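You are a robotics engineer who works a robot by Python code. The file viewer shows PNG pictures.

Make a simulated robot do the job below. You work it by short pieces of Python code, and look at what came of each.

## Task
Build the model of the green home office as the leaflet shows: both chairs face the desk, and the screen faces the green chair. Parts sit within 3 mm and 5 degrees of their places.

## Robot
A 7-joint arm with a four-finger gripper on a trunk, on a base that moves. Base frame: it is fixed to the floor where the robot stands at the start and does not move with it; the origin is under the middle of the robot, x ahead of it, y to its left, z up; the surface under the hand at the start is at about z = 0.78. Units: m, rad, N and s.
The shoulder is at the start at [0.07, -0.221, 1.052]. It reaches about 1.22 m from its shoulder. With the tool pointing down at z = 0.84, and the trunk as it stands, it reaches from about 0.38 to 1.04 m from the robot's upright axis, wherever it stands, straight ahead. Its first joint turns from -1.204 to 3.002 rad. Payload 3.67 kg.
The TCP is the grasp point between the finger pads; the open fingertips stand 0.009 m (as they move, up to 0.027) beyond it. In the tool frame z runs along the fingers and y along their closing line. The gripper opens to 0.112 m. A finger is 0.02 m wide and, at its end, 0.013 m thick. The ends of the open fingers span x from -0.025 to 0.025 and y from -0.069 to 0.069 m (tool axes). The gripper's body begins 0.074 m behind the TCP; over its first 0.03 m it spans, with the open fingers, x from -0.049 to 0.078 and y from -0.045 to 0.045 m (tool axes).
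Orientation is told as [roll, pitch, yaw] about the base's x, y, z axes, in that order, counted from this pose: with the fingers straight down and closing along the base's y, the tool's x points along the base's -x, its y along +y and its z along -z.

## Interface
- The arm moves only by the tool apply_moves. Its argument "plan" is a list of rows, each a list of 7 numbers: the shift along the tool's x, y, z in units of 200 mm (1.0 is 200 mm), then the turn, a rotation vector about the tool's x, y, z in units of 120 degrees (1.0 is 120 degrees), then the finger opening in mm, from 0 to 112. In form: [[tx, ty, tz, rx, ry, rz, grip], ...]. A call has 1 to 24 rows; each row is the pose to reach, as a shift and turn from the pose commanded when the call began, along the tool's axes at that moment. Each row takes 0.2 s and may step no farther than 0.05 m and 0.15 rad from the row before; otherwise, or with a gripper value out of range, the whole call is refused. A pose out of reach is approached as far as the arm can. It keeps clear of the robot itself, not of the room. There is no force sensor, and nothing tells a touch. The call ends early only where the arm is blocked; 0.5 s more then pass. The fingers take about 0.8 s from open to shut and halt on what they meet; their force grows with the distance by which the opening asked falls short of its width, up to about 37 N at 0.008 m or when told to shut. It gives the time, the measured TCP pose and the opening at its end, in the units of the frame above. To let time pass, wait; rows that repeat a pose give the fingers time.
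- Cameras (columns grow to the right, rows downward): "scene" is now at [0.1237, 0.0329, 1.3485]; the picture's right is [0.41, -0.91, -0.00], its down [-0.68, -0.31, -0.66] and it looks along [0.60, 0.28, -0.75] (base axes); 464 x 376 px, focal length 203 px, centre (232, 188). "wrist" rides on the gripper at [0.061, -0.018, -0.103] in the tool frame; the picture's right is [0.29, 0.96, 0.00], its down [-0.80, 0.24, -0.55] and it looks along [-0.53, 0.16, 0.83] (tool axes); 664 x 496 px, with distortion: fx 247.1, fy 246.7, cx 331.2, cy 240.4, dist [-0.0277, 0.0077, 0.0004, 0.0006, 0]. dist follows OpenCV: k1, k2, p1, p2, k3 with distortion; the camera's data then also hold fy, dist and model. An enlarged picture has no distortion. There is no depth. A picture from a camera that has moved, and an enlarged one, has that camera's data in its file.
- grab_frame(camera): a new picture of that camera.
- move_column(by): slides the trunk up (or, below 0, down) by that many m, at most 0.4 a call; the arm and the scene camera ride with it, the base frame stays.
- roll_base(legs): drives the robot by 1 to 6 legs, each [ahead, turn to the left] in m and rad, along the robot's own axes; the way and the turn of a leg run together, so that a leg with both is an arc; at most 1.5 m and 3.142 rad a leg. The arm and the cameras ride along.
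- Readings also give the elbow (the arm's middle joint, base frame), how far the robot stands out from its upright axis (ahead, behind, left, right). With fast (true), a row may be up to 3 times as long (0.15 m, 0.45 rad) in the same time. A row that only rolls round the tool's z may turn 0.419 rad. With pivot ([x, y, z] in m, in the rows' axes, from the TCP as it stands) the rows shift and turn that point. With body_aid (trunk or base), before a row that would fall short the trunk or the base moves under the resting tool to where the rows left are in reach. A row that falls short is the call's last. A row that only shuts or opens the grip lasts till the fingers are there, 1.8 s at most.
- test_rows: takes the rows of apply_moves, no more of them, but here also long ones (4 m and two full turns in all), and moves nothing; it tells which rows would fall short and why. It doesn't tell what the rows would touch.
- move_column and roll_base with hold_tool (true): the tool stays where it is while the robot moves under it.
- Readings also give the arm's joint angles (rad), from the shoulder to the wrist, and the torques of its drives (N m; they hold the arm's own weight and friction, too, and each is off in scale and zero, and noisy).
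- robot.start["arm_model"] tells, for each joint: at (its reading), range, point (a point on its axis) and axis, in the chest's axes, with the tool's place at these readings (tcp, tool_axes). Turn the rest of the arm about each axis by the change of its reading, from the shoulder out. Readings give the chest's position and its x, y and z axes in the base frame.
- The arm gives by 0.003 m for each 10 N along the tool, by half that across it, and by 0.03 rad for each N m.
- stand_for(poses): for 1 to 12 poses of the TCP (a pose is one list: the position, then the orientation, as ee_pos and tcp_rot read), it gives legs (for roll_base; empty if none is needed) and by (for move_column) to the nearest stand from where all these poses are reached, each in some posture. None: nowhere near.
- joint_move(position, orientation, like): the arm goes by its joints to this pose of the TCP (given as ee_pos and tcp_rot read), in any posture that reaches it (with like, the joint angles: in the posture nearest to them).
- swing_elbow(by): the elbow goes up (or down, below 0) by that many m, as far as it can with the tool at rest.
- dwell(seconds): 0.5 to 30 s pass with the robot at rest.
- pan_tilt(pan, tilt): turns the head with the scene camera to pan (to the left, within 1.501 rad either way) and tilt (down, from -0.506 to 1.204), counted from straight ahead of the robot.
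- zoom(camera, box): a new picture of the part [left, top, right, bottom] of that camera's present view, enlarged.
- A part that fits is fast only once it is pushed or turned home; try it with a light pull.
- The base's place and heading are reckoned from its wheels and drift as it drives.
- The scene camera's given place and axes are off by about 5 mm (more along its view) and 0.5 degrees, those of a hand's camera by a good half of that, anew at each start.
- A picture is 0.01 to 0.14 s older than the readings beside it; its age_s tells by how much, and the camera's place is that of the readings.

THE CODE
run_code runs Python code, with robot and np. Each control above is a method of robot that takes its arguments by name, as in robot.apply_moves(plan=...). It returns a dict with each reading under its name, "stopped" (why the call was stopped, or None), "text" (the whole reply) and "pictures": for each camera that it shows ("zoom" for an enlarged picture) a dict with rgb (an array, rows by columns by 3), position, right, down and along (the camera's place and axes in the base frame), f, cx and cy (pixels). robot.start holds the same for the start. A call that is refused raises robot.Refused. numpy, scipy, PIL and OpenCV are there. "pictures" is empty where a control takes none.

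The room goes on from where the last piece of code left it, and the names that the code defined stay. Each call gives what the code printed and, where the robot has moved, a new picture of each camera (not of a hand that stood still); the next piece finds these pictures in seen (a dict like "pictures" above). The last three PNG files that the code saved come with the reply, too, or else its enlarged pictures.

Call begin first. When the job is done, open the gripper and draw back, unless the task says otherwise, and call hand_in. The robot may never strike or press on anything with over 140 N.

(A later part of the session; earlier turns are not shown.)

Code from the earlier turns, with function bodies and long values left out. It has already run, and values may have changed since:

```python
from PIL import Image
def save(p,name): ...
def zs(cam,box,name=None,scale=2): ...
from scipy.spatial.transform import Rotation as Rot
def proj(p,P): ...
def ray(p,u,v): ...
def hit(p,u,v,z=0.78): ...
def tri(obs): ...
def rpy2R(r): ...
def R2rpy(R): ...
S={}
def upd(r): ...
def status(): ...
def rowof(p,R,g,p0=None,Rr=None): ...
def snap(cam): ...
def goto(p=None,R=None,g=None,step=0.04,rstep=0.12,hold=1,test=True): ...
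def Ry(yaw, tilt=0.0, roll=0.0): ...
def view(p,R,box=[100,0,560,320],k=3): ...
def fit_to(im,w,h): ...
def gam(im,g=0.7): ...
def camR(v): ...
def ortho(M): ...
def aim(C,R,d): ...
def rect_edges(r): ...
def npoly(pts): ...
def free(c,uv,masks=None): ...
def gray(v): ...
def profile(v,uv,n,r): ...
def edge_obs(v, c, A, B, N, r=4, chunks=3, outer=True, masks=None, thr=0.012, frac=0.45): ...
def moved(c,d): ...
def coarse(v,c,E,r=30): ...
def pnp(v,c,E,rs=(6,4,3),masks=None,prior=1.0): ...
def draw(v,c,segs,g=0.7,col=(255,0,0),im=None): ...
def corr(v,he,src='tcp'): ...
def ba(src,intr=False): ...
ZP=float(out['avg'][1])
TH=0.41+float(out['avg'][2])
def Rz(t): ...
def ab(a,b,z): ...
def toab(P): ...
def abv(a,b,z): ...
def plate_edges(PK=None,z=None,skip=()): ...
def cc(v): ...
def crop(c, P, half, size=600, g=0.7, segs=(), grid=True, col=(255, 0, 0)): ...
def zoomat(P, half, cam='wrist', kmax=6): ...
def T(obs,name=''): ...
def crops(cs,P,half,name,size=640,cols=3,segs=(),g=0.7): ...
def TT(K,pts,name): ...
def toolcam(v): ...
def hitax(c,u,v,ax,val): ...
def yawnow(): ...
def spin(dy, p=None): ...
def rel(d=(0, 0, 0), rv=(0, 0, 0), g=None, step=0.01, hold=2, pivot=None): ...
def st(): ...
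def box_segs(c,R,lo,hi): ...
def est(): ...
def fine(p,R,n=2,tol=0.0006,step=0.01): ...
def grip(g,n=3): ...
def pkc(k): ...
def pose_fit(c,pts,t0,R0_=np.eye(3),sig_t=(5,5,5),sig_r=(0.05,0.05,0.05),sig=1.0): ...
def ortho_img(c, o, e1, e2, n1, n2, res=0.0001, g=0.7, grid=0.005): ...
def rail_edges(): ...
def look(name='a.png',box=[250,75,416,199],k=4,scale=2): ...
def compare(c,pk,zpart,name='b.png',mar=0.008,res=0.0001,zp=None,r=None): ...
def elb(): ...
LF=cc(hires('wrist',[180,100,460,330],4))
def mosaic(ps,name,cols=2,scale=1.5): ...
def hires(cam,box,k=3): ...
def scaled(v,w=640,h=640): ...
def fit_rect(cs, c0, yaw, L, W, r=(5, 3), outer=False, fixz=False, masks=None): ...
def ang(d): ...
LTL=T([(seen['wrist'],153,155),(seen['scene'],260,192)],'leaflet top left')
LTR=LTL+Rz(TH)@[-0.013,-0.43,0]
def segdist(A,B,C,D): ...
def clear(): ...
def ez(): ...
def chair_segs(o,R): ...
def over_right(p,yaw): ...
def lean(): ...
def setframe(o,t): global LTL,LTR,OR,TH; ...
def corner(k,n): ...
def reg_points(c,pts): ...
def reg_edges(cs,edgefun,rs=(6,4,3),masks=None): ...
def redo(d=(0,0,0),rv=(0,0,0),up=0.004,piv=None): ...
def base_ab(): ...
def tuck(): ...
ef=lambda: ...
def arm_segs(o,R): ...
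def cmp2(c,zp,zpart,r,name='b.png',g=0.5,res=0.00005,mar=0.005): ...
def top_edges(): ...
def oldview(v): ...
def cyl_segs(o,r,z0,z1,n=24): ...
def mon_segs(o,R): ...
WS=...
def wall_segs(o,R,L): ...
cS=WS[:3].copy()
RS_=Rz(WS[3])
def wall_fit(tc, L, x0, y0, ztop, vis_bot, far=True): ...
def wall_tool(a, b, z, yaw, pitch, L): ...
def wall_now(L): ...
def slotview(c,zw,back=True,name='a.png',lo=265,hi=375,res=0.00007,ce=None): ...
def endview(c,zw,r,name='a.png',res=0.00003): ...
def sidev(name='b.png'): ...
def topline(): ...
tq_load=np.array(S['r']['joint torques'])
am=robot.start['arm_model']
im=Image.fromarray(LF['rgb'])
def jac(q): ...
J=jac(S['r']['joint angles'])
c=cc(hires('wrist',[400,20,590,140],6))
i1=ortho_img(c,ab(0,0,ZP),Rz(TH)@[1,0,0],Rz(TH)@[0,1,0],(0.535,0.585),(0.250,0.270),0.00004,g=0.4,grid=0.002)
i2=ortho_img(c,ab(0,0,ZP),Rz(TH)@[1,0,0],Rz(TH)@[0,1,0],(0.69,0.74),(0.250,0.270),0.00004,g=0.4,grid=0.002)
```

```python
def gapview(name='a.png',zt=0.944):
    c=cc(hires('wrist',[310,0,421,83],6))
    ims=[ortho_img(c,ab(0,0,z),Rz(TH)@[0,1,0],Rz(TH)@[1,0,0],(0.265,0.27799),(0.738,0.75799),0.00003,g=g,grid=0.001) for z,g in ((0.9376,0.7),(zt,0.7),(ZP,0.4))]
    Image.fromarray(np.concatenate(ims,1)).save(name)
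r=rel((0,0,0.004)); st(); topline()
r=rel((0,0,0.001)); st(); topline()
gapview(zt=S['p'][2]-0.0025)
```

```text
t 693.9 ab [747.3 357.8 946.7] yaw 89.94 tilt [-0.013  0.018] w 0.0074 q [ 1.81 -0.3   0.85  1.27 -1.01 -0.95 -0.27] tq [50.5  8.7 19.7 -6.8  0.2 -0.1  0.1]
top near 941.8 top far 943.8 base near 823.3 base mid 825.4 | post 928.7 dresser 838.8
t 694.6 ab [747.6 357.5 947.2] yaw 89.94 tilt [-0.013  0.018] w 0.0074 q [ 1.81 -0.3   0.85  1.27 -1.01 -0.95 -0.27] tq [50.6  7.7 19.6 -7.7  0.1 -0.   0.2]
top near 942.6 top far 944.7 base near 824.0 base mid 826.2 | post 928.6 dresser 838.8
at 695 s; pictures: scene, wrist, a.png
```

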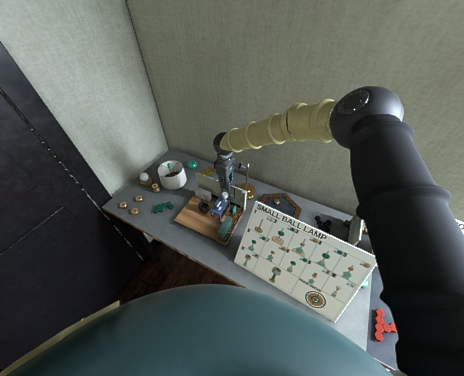

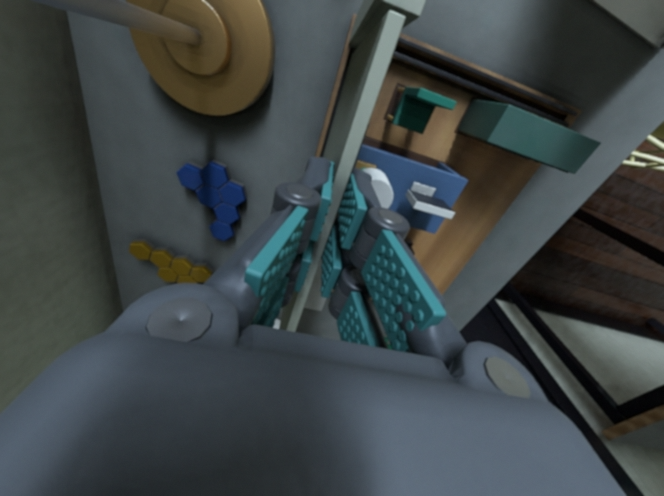

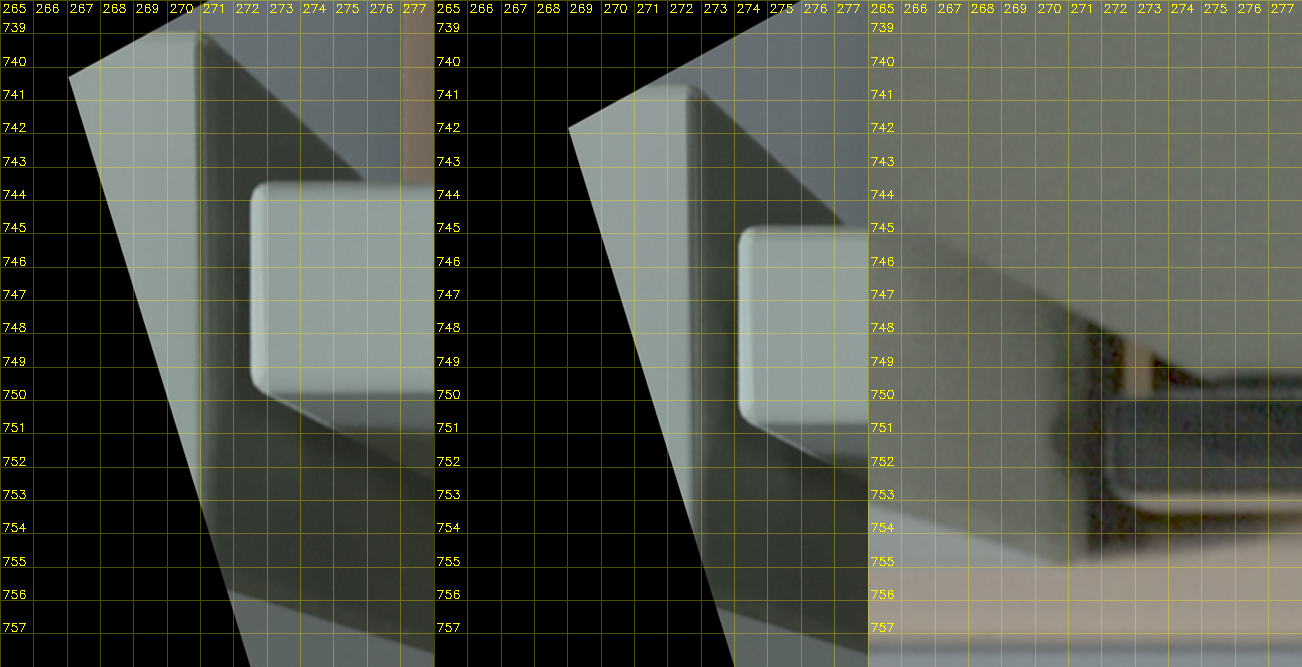

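```python
r=rel((0,-0.001,0),(-0.011,0,0)); st(); topline()
gapview('a.png',zt=S['p'][2]-0.002)
r=rel((0,0,0),(-0.008,0,0)); st(); topline()
gapview('b.png',zt=S['p'][2]-0.0015)
```

```text
t 695.3 ab [746.7 354.6 949.7] yaw 90.0 tilt [-0.005  0.027] w 0.0074 q [ 1.82 -0.3   0.84  1.27 -1.01 -0.96 -0.26] tq [49.6  8.9 19.8 -7.7  0.1 -0.1  0.1]
top near 943.5 top far 943.9 base near 825.6 base mid 826.5 | post 928.7 dresser 838.9
t 696.4 ab [746.8 355.5 949.7] yaw 89.94 tilt [-0.01   0.036] w 0.0074 q [ 1.81 -0.31  0.84  1.26 -1.   -0.97 -0.27] tq [50.1  7.6 19.3 -7.5  0.1 -0.1  0.2]
top near 944.9 top far 943.5 base near 826.7 base mid 826.5 | post 928.5 dresser 838.6
at 696 s; pictures: scene, wrist, a.png, b.png
```

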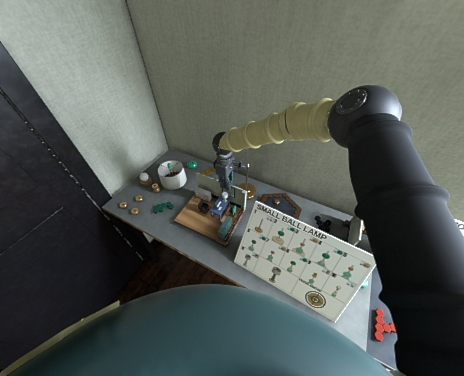

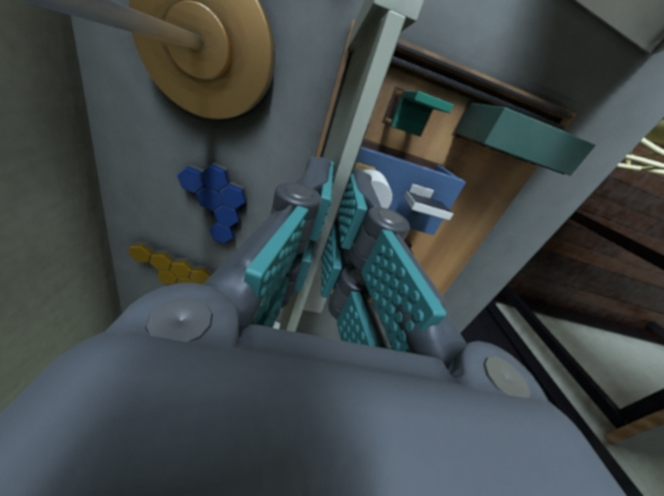

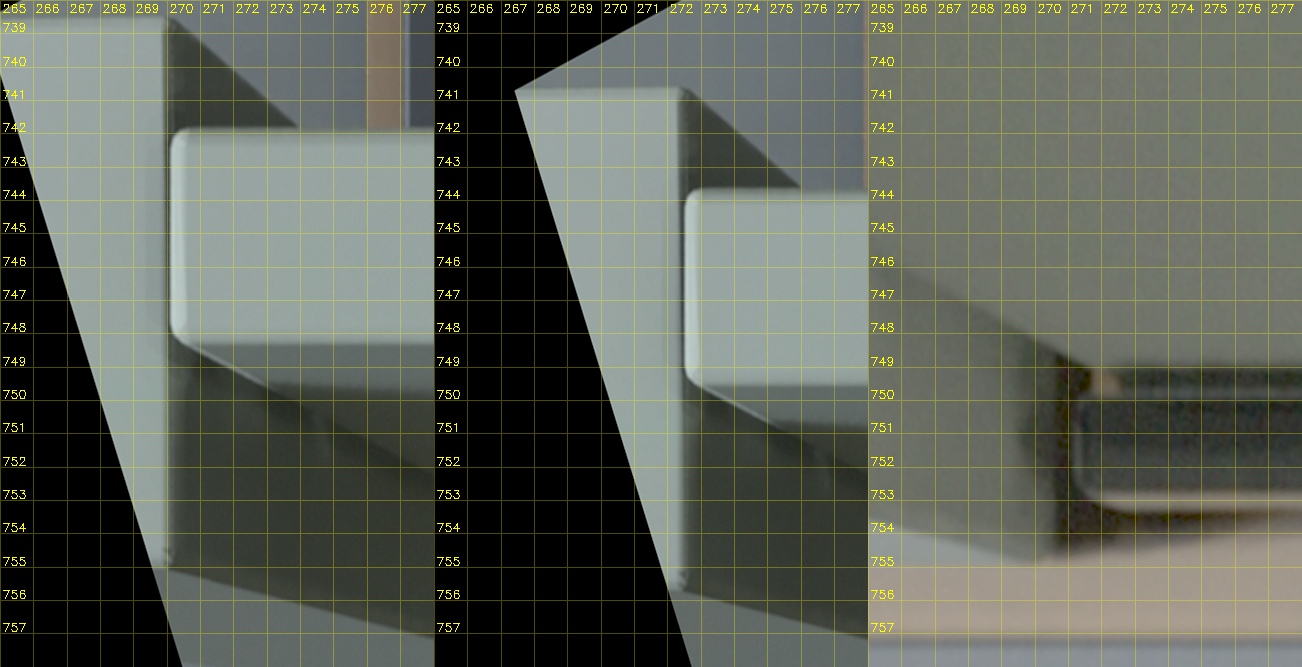

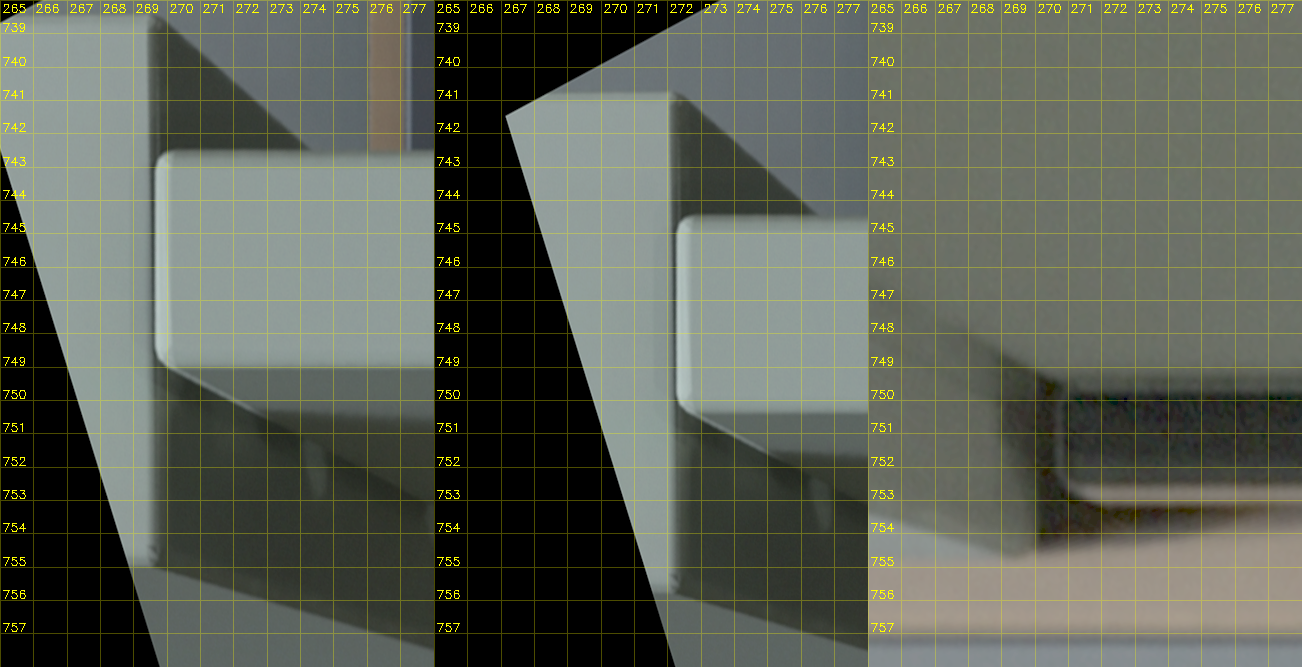

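```python
for i in range(2):
    r=rel((0,0,-0.002)); st(); topline()
gapview('b.png',zt=S['p'][2]-0.0015)
```

```text
t 697.0 ab [746.7 355.3 946.1] yaw 89.94 tilt [-0.01   0.036] w 0.0074 q [ 1.81 -0.31  0.84  1.26 -1.   -0.96 -0.27] tq [50.3  7.5 17.9 -6.9 -0.  -0.3  0.2]
top near 942.3 top far 940.9 base near 824.0 base mid 823.9 | post 928.6 dresser 838.9
t 697.7 ab [747.6 355.5 946.4] yaw 89.88 tilt [-0.01   0.036] w 0.0074 q [ 1.81 -0.31  0.84  1.26 -1.   -0.96 -0.27] tq [48.6  9.1 16.8 -6.3  0.  -0.3  0.2]
top near 942.1 top far 940.3 base near 823.7 base mid 823.2 | post 928.6 dresser 838.8
at 698 s; pictures: scene, wrist, b.png
```

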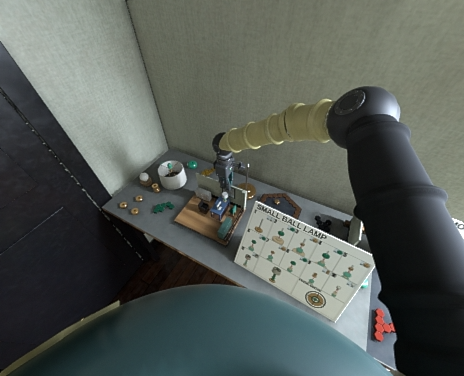

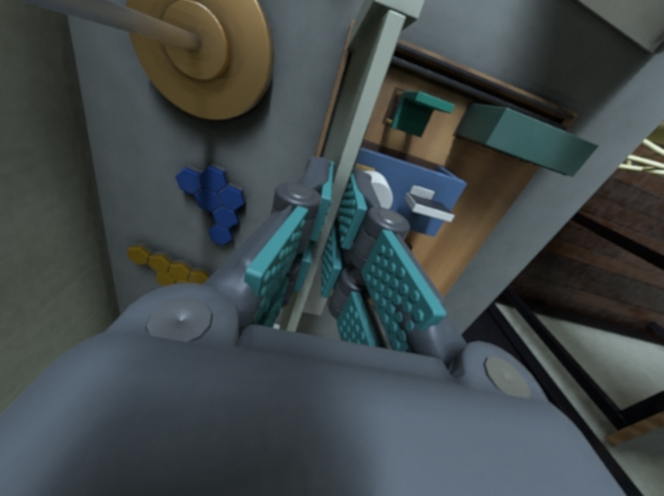

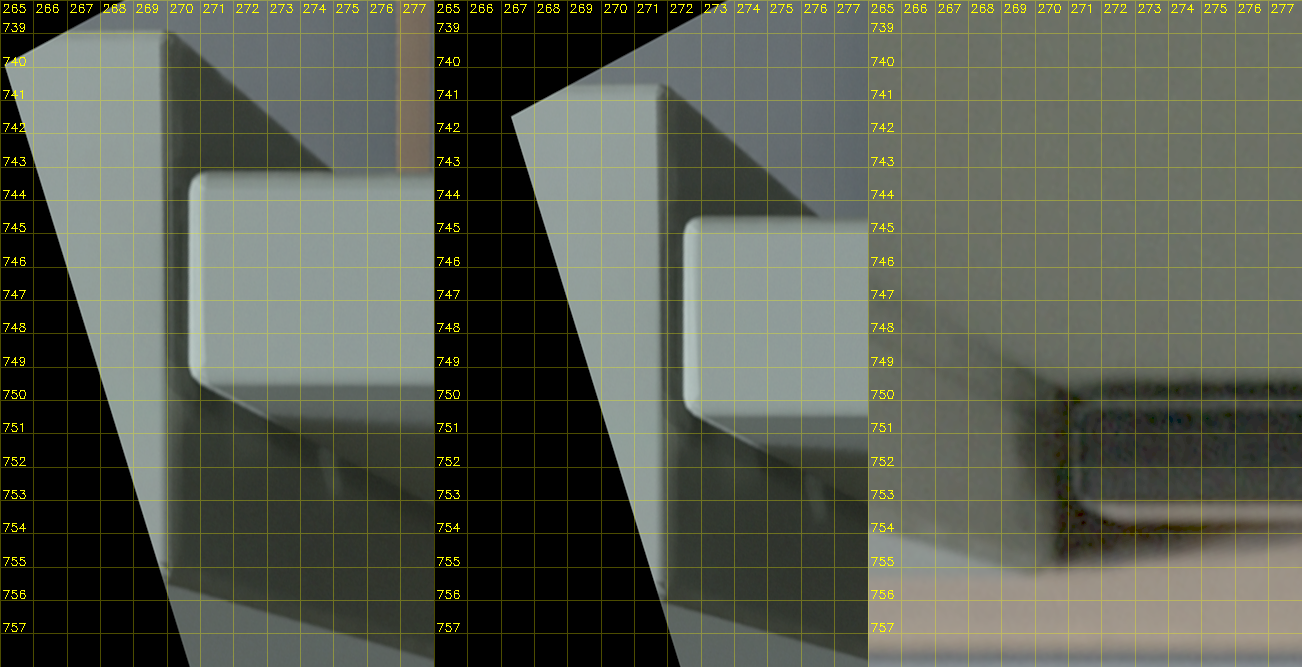

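```python
r=rel((0,0.001,0),(0.003,0,0)); st(); topline()
r=rel((0,0.0005,-0.0005),(0.003,0,0)); st(); topline()
gapview('b.png',zt=S['p'][2]-0.0015)
```

```text
t 698.4 ab [747.2 356.  945.3] yaw 89.94 tilt [-0.009  0.035] w 0.0074 q [ 1.81 -0.31  0.84  1.26 -1.   -0.96 -0.27] tq [51.   8.8 19.9 -7.3  0.2 -0.1  0.2]
top near 939.9 top far 938.3 base near 821.5 base mid 821.3 | post 928.6 dresser 838.9
t 699.1 ab [748.  356.7 944.5] yaw 90.0 tilt [-0.007  0.038] w 0.0074 q [ 1.81 -0.32  0.84  1.25 -1.   -0.96 -0.27] tq [50.1  6.  20.5 -7.7  0.5  0.2  0.2]
top near 939.6 top far 937.5 base near 821.4 base mid 820.7 | post 928.7 dresser 839.0
at 699 s; pictures: scene, wrist, b.png
```

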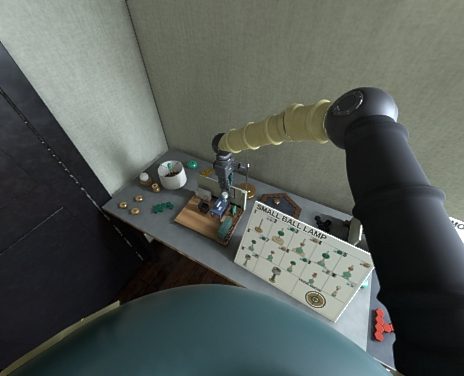

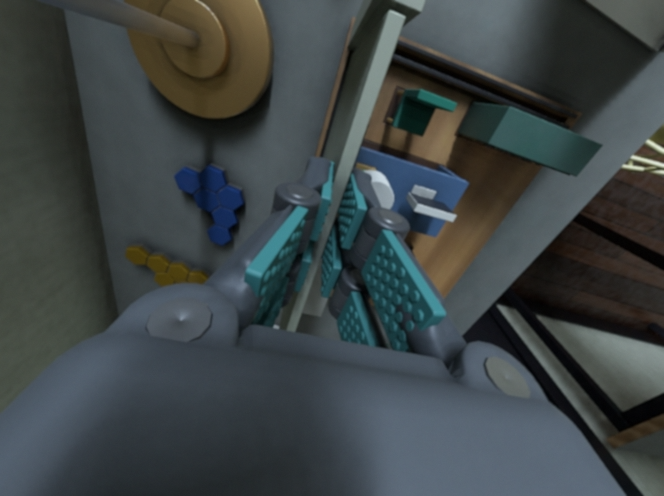

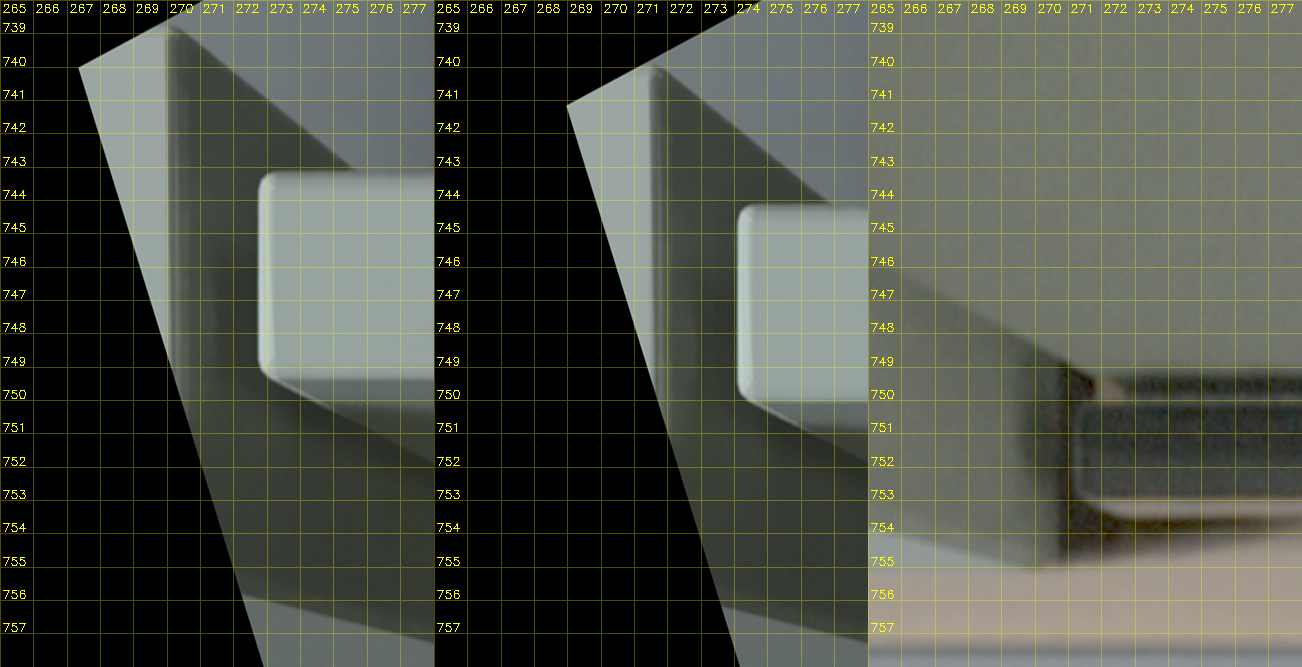

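```python
r=rel((0,-0.001,-0.002),(0.004,0,0)); st(); topline()
for i in range(3):
    r=rel((0,0,-0.001)); st(); topline()
gapview('b.png',zt=S['p'][2]-0.0015); sidev('a.png')
```

```text
t 699.9 ab [747.5 356.4 940.8] yaw 90.0 tilt [-0.006  0.029] w 0.0074 q [ 1.81 -0.31  0.83  1.26 -1.01 -0.95 -0.26] tq [50.9  8.4 20.5 -7.1  0.3  0.1  0.1]
top near 935.6 top far 935.5 base near 817.8 base mid 818.5 | post 928.7 dresser 838.9
t 700.6 ab [747.6 356.1 940.5] yaw 89.88 tilt [-0.005  0.026] w 0.0074 q [ 1.81 -0.31  0.83  1.26 -1.01 -0.95 -0.26] tq [50.8  6.8 19.7 -7.2  0.1  0.2  0.2]
top near 935.3 top far 935.6 base near 817.4 base mid 818.3 | post 928.5 dresser 838.8
t 701.3 ab [747.2 356.2 940.4] yaw 89.88 tilt [-0.003  0.026] w 0.0074 q [ 1.81 -0.31  0.83  1.27 -1.01 -0.94 -0.26] tq [48.4  7.3 16.7 -6.3  0.2 -0.2  0.1]
top near 935.0 top far 935.3 base near 817.4 base mid 818.2 | post 928.6 dresser 838.8
t 702.0 ab [746.6 355.8 940.5] yaw 89.94 tilt [-0.006  0.029] w 0.0074 q [ 1.81 -0.31  0.83  1.26 -1.01 -0.95 -0.26] tq [48.6  8.1 17.2 -6.6  0.1 -0.2  0.1]
top near 935.1 top far 934.9 base near 817.5 base mid 818.0 | post 928.7 dresser 839.0
at 702 s; pictures: scene, wrist, b.png, a.png
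```

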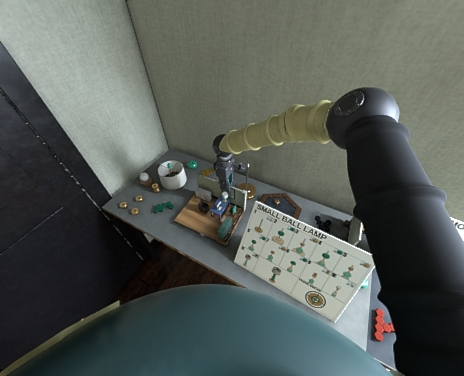

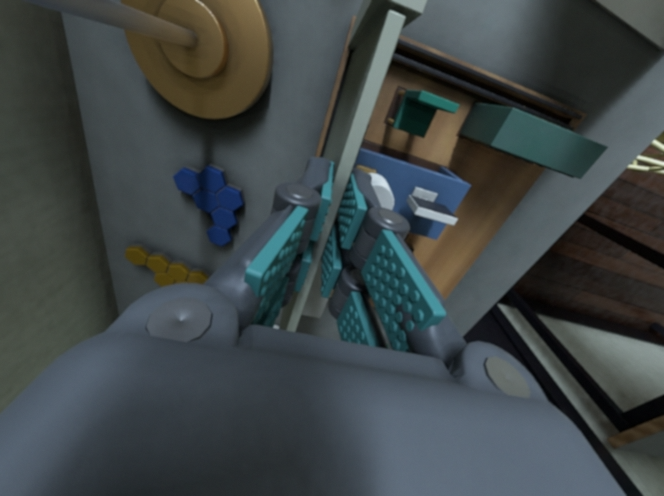

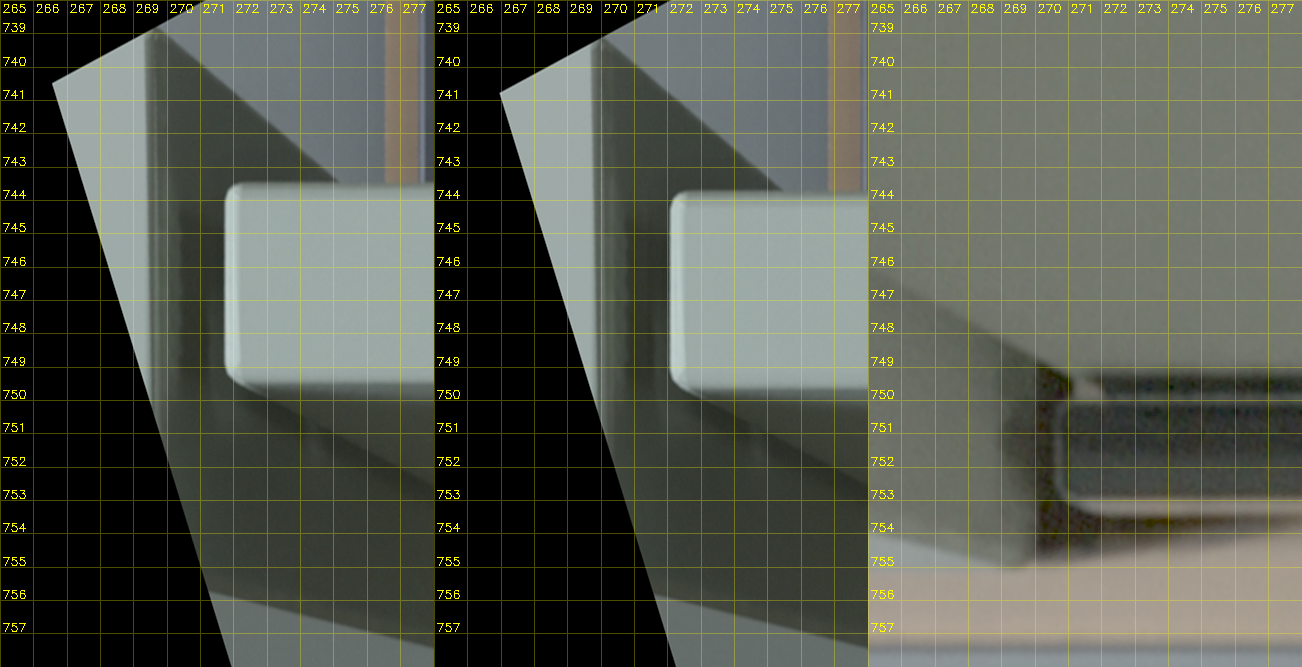

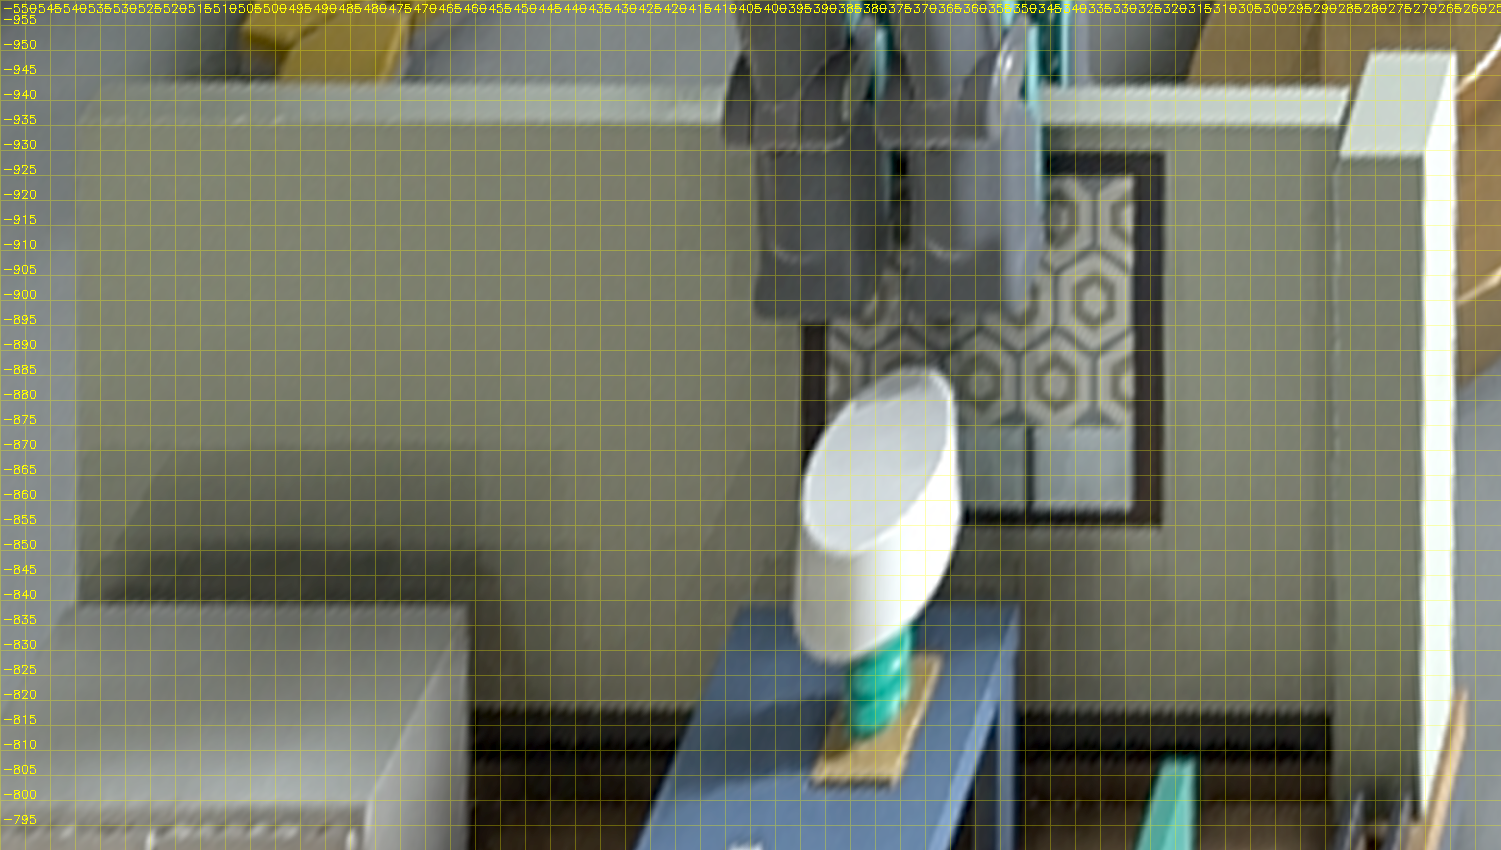

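```python
r=rel((0,0,-0.002)); st(); topline()
r=rel((0,0,0.004)); st(); topline()
grip(18); st(); topline()
r=rel((0,0,0.03),step=0.006); st()
r=rel((0,0,0.05),step=0.015); st(); topline(); print(clear())
sidev('a.png'); zs('wrist',[200,0,620,315],'b.png')
```

```text
t 702.7 ab [746.9 356.  940.4] yaw 89.83 tilt [-0.006  0.031] w 0.0074 q [ 1.81 -0.31  0.83  1.26 -1.01 -0.95 -0.27] tq [45.5  7.2 15.3 -6.3  0.  -0.   0. ]
top near 935.2 top far 934.9 base near 817.4 base mid 817.9 | post 928.6 dresser 838.8
t 703.4 ab [746.8 356.1 940.5] yaw 89.83 tilt [-0.004  0.031] w 0.0074 q [ 1.81 -0.31  0.83  1.26 -1.01 -0.95 -0.26] tq [49.6  5.7 19.7 -7.1  0.4  0.2  0.2]
top near 935.3 top far 935.1 base near 817.4 base mid 818.0 | post 928.7 dresser 838.9
t 704.4 ab [747.2 355.4 940.3] yaw 89.83 tilt [-0.006  0.031] w 0.0176 q [ 1.81 -0.31  0.83  1.26 -1.01 -0.95 -0.27] tq [49.7  8.7 18.6 -7.5  0.1 -0.2  0.2]
top near 935.7 top far 935.6 base near 817.3 base mid 817.9 | post 928.6 dresser 838.8
t 705.9 ab [747.4 355.5 970.1] yaw 89.83 tilt [-0.006  0.031] w 0.0176 q [ 1.84 -0.3   0.87  1.28 -1.   -0.98 -0.26] tq [49.3  8.9 19.  -7.5  0.2 -0.2  0.1]
t 707.2 ab [ 747.7  355.  1019.7] yaw 89.83 tilt [-0.006  0.031] w 0.0176 q [ 1.91 -0.28  0.9   1.31 -0.96 -1.01 -0.27] tq [49.1 11.  19.2 -8.1  0.2 -0.2  0.1]
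top near 935.8 top far 935.7 base near 817.5 base mid 818.1 | post 928.7 dresser 839.1
('elbow', array([ 0.606, -0.026,  1.493]), 'forearm-leaflet', np.float64(0.268), 'hand-leaflet', np.float64(0.208))
at 707 s; pictures: scene, wrist, a.png, b.png
```

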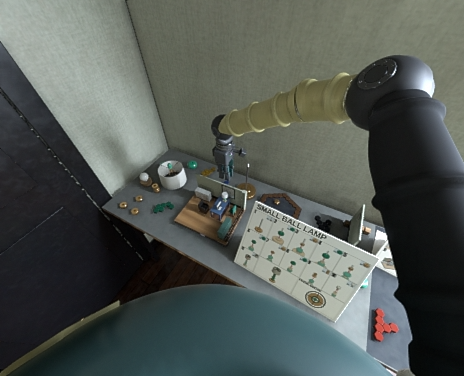

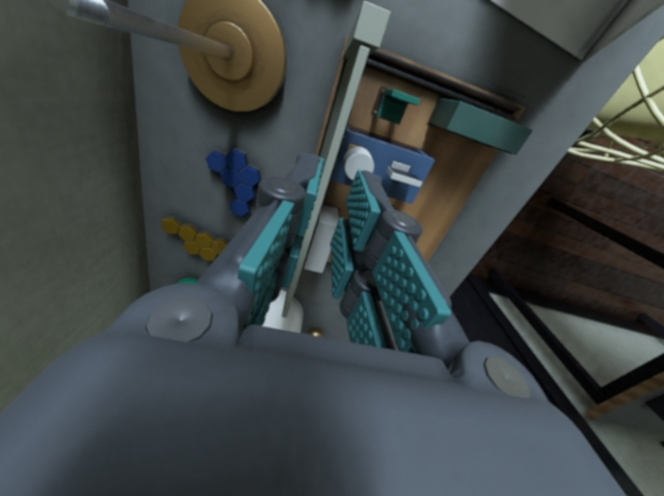

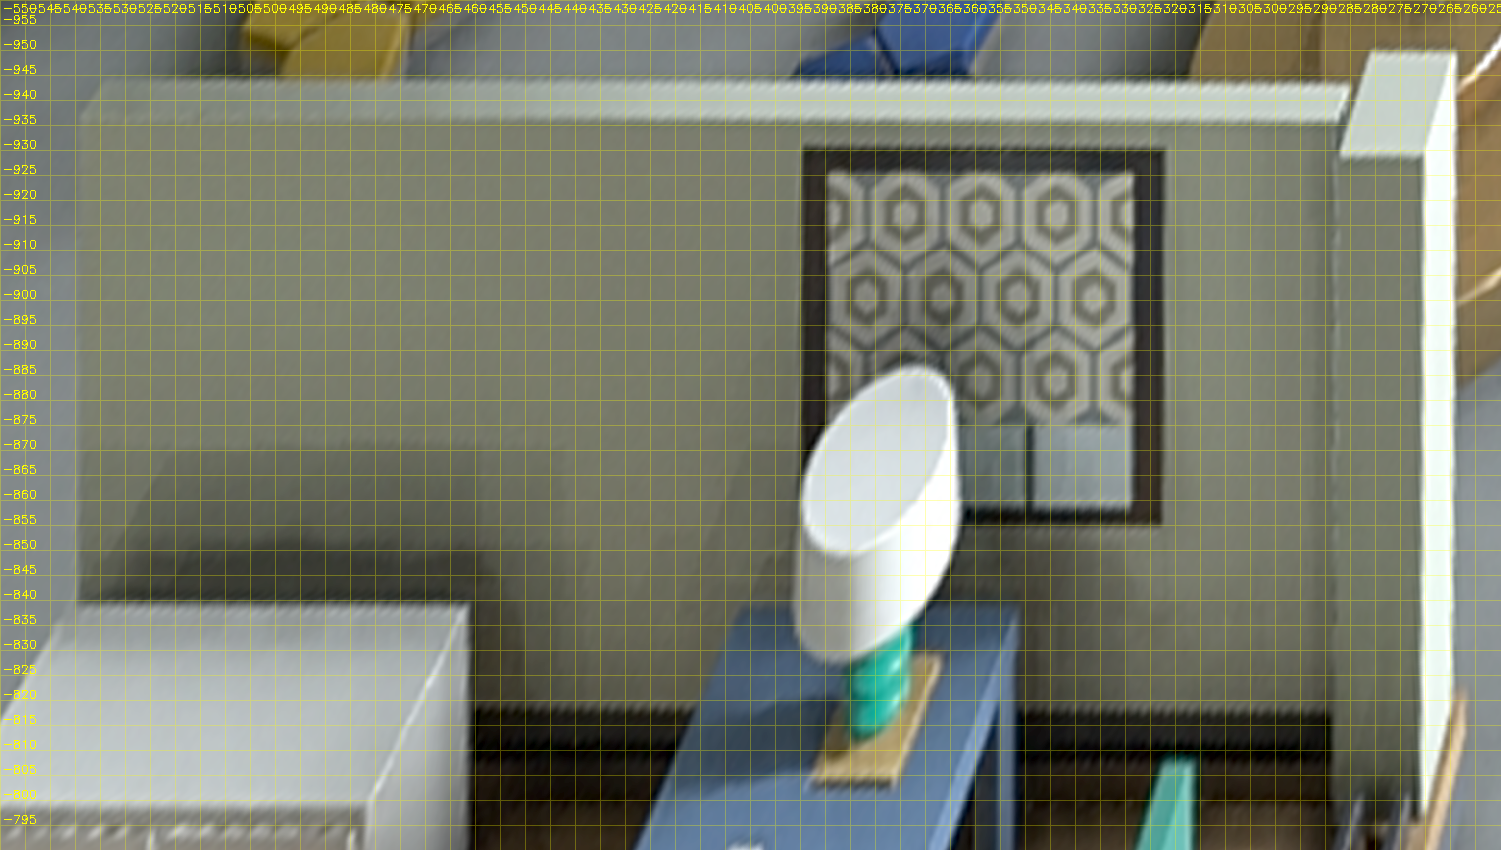

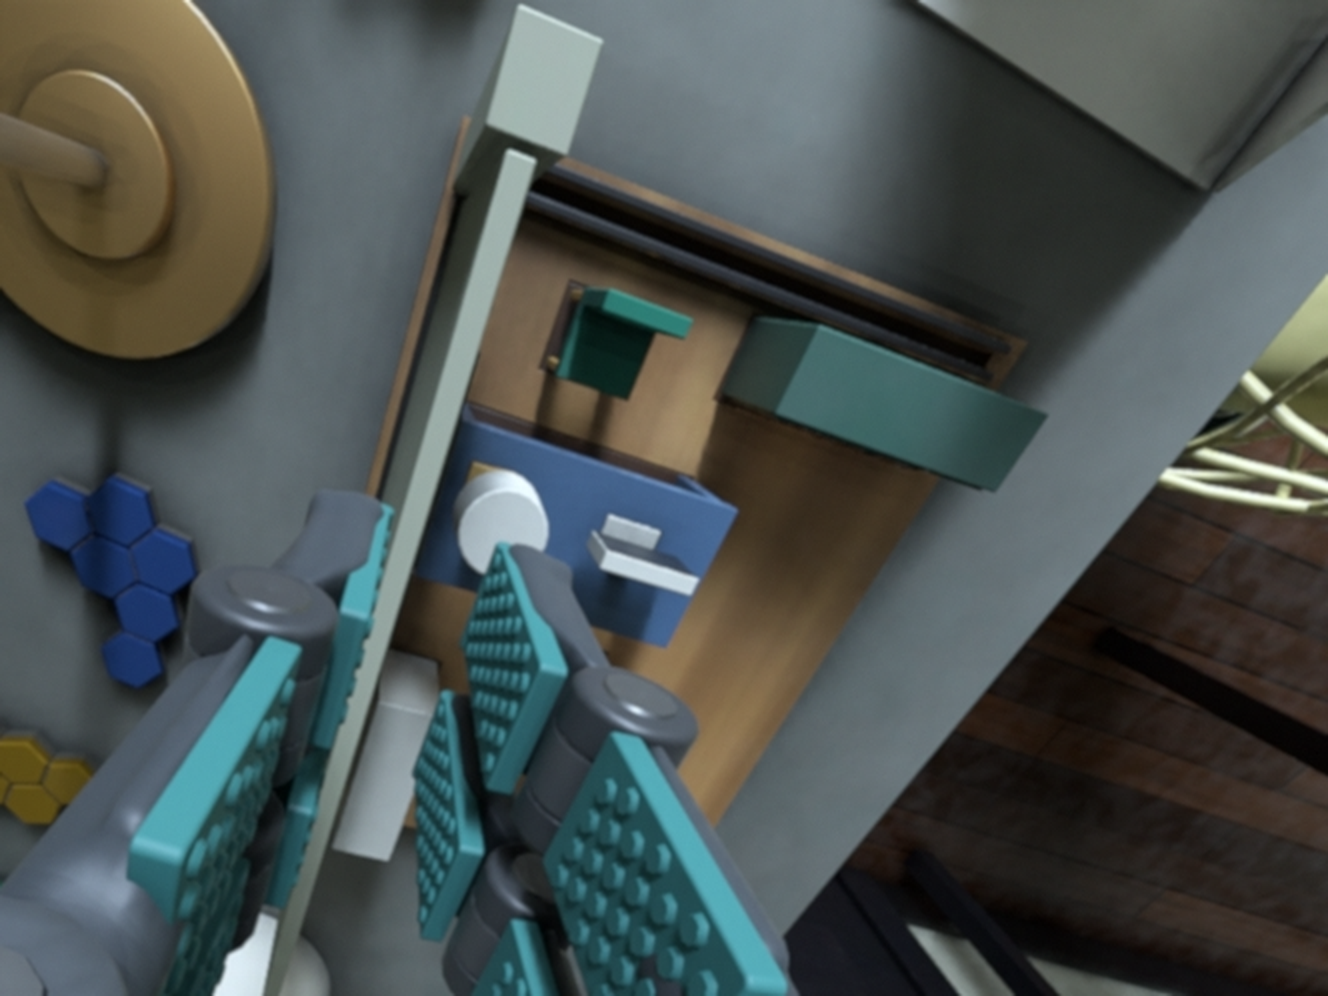

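```python
print(WS,TH,toab(WS[:3]),cS,RS_,LTL,LTR)
goto(ab(0.747,0.355,1.2),Ry(np.radians(90))); st(); print(clear(),lean())
```

```text
[0.86925909 0.13364487 0.92856426 0.3964537  0.19021244 0.00599076] 0.42425133848591506 [ 0.82610663 -0.23140537  0.92856426] [0.86925909 0.13364487 0.9278    ] [[ 0.92243619 -0.38614954  0.        ]
 [ 0.38614954  0.92243619  0.        ]
 [ 0.          0.          1.        ]] [0.51906504 0.43202821 1.05937518] [0.66673533 0.03273796 1.055     ]
t 708.9 ab [ 746.5  352.4 1203.6] yaw 90.4 tilt [ 0.    -0.002] w 0.0176 q [ 2.1  -0.18  1.06  1.35 -0.87 -1.18 -0.32] tq [48.  16.2 20.4 -9.4  0.3 -0.2  0.1]
('elbow', array([ 0.577, -0.068,  1.584]), 'forearm-leaflet', np.float64(0.414), 'hand-leaflet', np.float64(0.25)) ('lean(a,b)', array([ 0.0008, -0.0001]), 'chest', array([0.0638, 0.0208, 1.346 ]))
at 709 s; pictures: scene, wrist
```

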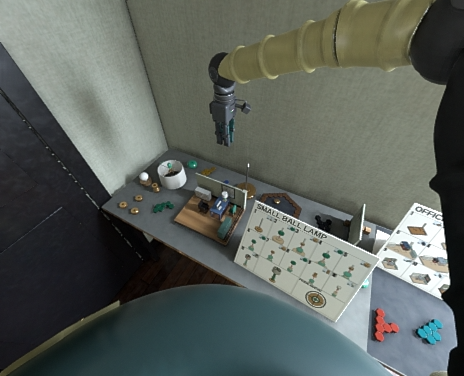

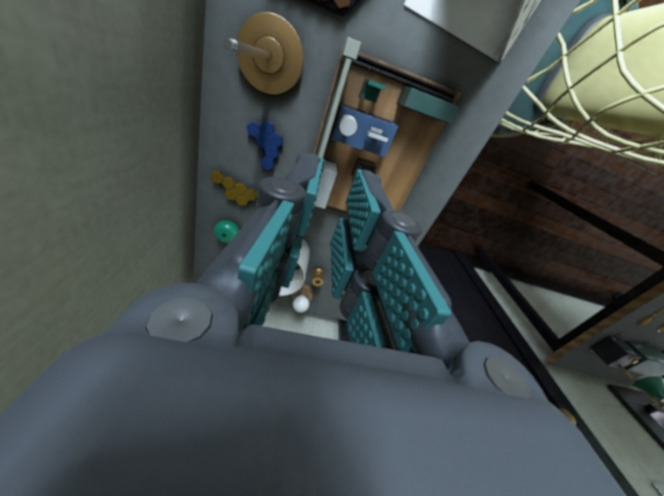

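```python
goto(ab(0.70,0.10,1.22),Ry(np.radians(35)),g=40); st(); print(clear(),lean())
goto(ab(0.792,-0.2305,1.20),Ry(np.radians(-1.6))); st(); print(clear(),lean())
robot.pan_tilt(pan=-0.6,tilt=0.75)
```

```text
t 711.3 ab [ 699.2  102.9 1214.4] yaw 34.53 tilt [-0.008 -0.001] w 0.0397 q [ 2.41  0.14  0.78  1.89 -0.75 -0.9   0.51] tq [42.3  6.3 16.3 -9.2  0.3 -0.2  0.2]
('elbow', array([ 0.503, -0.242,  1.713]), 'forearm-leaflet', np.float64(0.385), 'hand-leaflet', np.float64(0.173)) ('lean(a,b)', array([0.0004, 0.0002]), 'chest', array([0.0635, 0.0213, 1.3463]))
t 713.7 ab [ 792.5 -232.  1205.2] yaw -1.5 tilt [ 0.005 -0.003] w 0.0397 q [ 2.5   0.48  0.36  1.85 -0.79 -0.91  0.61] tq [ 41.9 -17.7  15.8  -9.1  -0.   -0.2   0.2]
('elbow', array([ 0.446, -0.428,  1.7  ]), 'forearm-leaflet', np.float64(0.418), 'hand-leaflet', np.float64(0.243)) ('lean(a,b)', array([-0.0001,  0.0004]), 'chest', array([0.0645, 0.0219, 1.3457]))
at 715 s; pictures: scene, wrist
```

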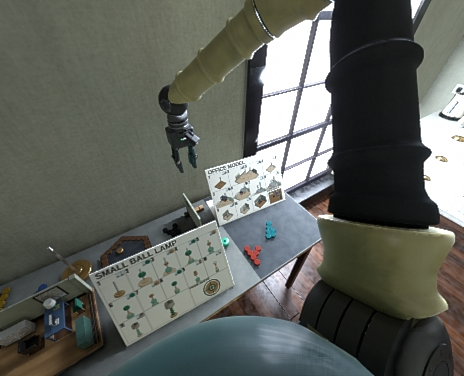

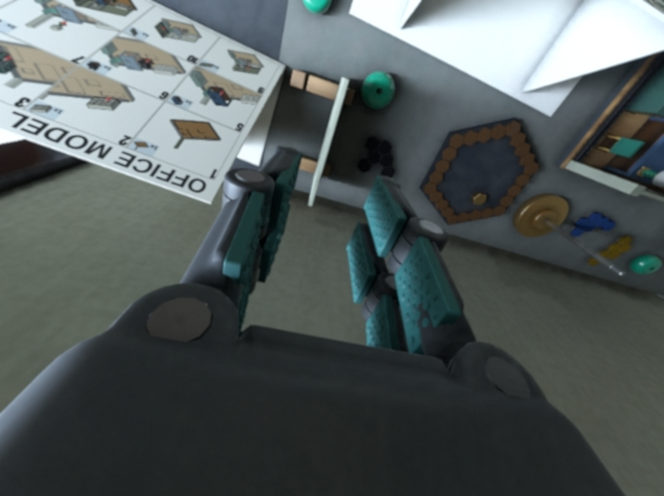

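```python
v1=cc(hires('wrist',[270,50,400,230],5))
goto(ab(0.792,-0.2305,1.10),Ry(np.radians(-1.6)),step=0.025); st(); print(clear())
goto(ab(0.792,-0.2305,1.0),Ry(np.radians(-1.6)),step=0.02); st(); print(clear())
v2=cc(hires('wrist',[270,30,400,320],4))
WS2=fit_rect([v1,v2],cS,WS[3],0.19,0.006,r=(10,5,3),masks=[])
Image.fromarray(draw(v2,v2,wall_segs(WS2[:3],Rz(WS2[3]),0.19))).save('a.png')
zs('scene',[130,120,270,260],'b.png')
```

```text
t 717.1 ab [ 791.5 -230.6 1099.9] yaw -1.5 tilt [-0.001  0.001] w 0.0397 q [ 2.36  0.45  0.32  1.86 -0.86 -0.75  0.66] tq [ 45.3 -15.8  15.9  -7.4   0.2  -0.1   0.1]
('elbow', array([ 0.495, -0.415,  1.655]), 'forearm-leaflet', np.float64(0.328), 'hand-leaflet', np.float64(0.196))
t 718.7 ab [ 792.  -230.4  999.5] yaw -1.5 tilt [-0.001  0.001] w 0.0397 q [ 2.2   0.4   0.29  1.83 -0.92 -0.61  0.7 ] tq [ 47.6 -13.1  13.4  -6.4   0.   -0.    0.2]
('elbow', array([ 0.55 , -0.389,  1.605]), 'forearm-leaflet', np.float64(0.253), 'hand-leaflet', np.float64(0.191))
centre [ 825.4 -232.6  929.7] yaw -1.57 L,W [189.4   7.6] n 22 med 0.26
at 719 s; pictures: scene, wrist, a.png, b.png
```

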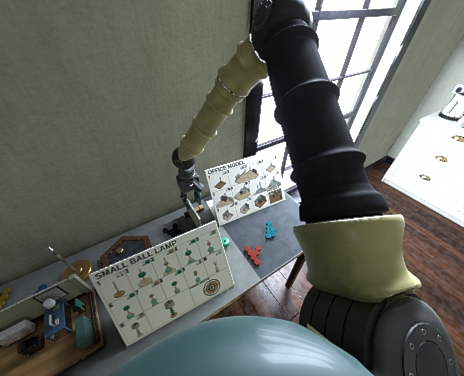

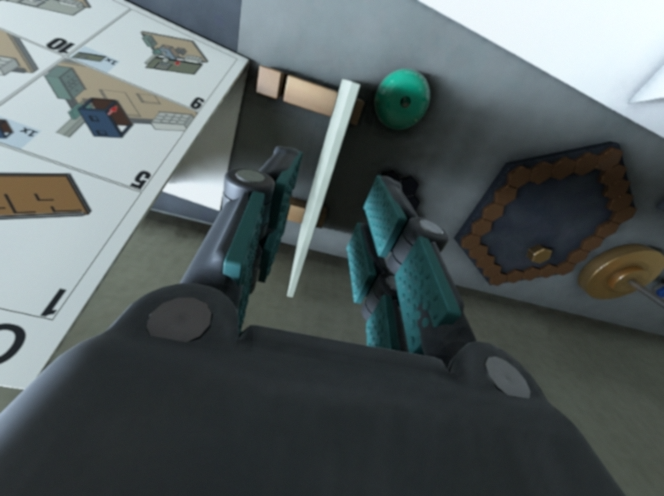

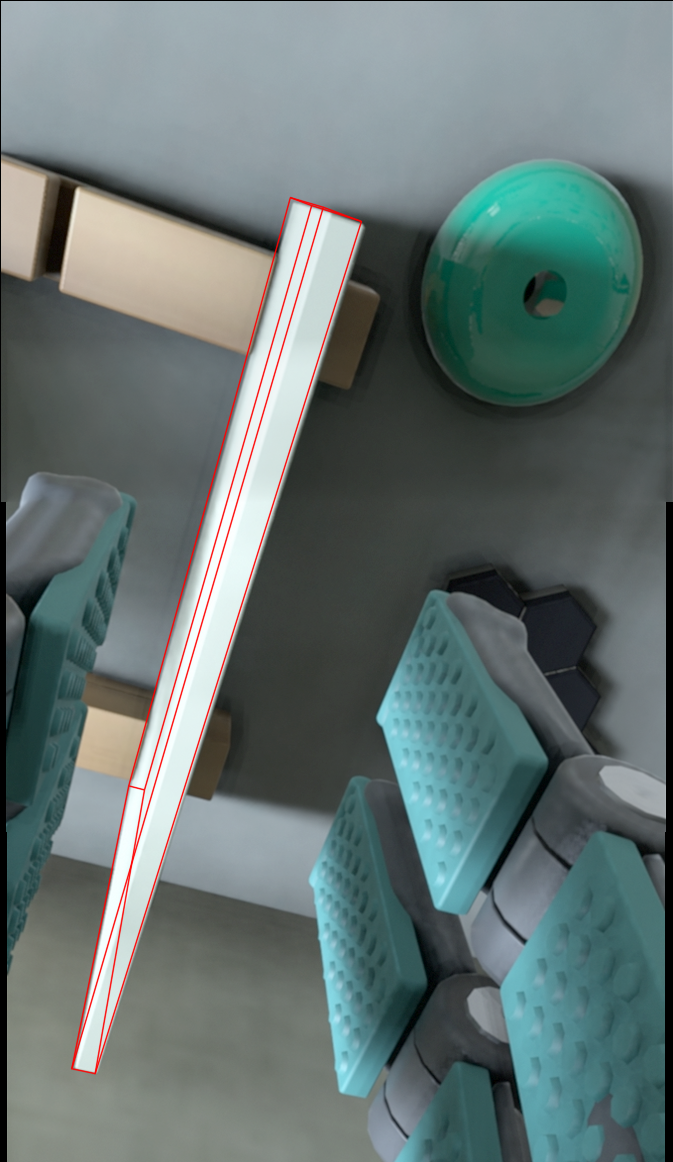

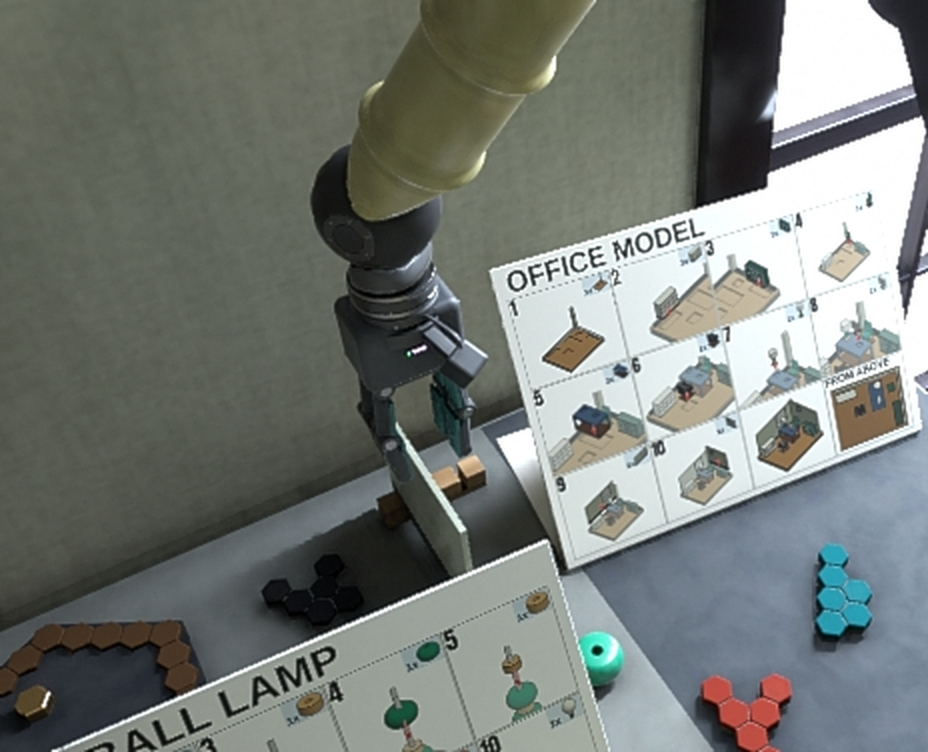

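```python
i1=ortho_img(v2,ab(0,0,0.9278),Rz(TH)@[1,0,0],Rz(TH)@[0,1,0],(0.72,0.92999),(-0.245,-0.22001),0.00014,g=1.6,grid=0.005)
i2=ortho_img(v1,ab(0,0,0.9278),Rz(TH)@[1,0,0],Rz(TH)@[0,1,0],(0.72,0.92999),(-0.245,-0.22001),0.00014,g=1.6,grid=0.005)
Image.fromarray(np.concatenate([i1,i2],0)).save('a.png')
```

```text
at 719 s; pictures: a.png
```

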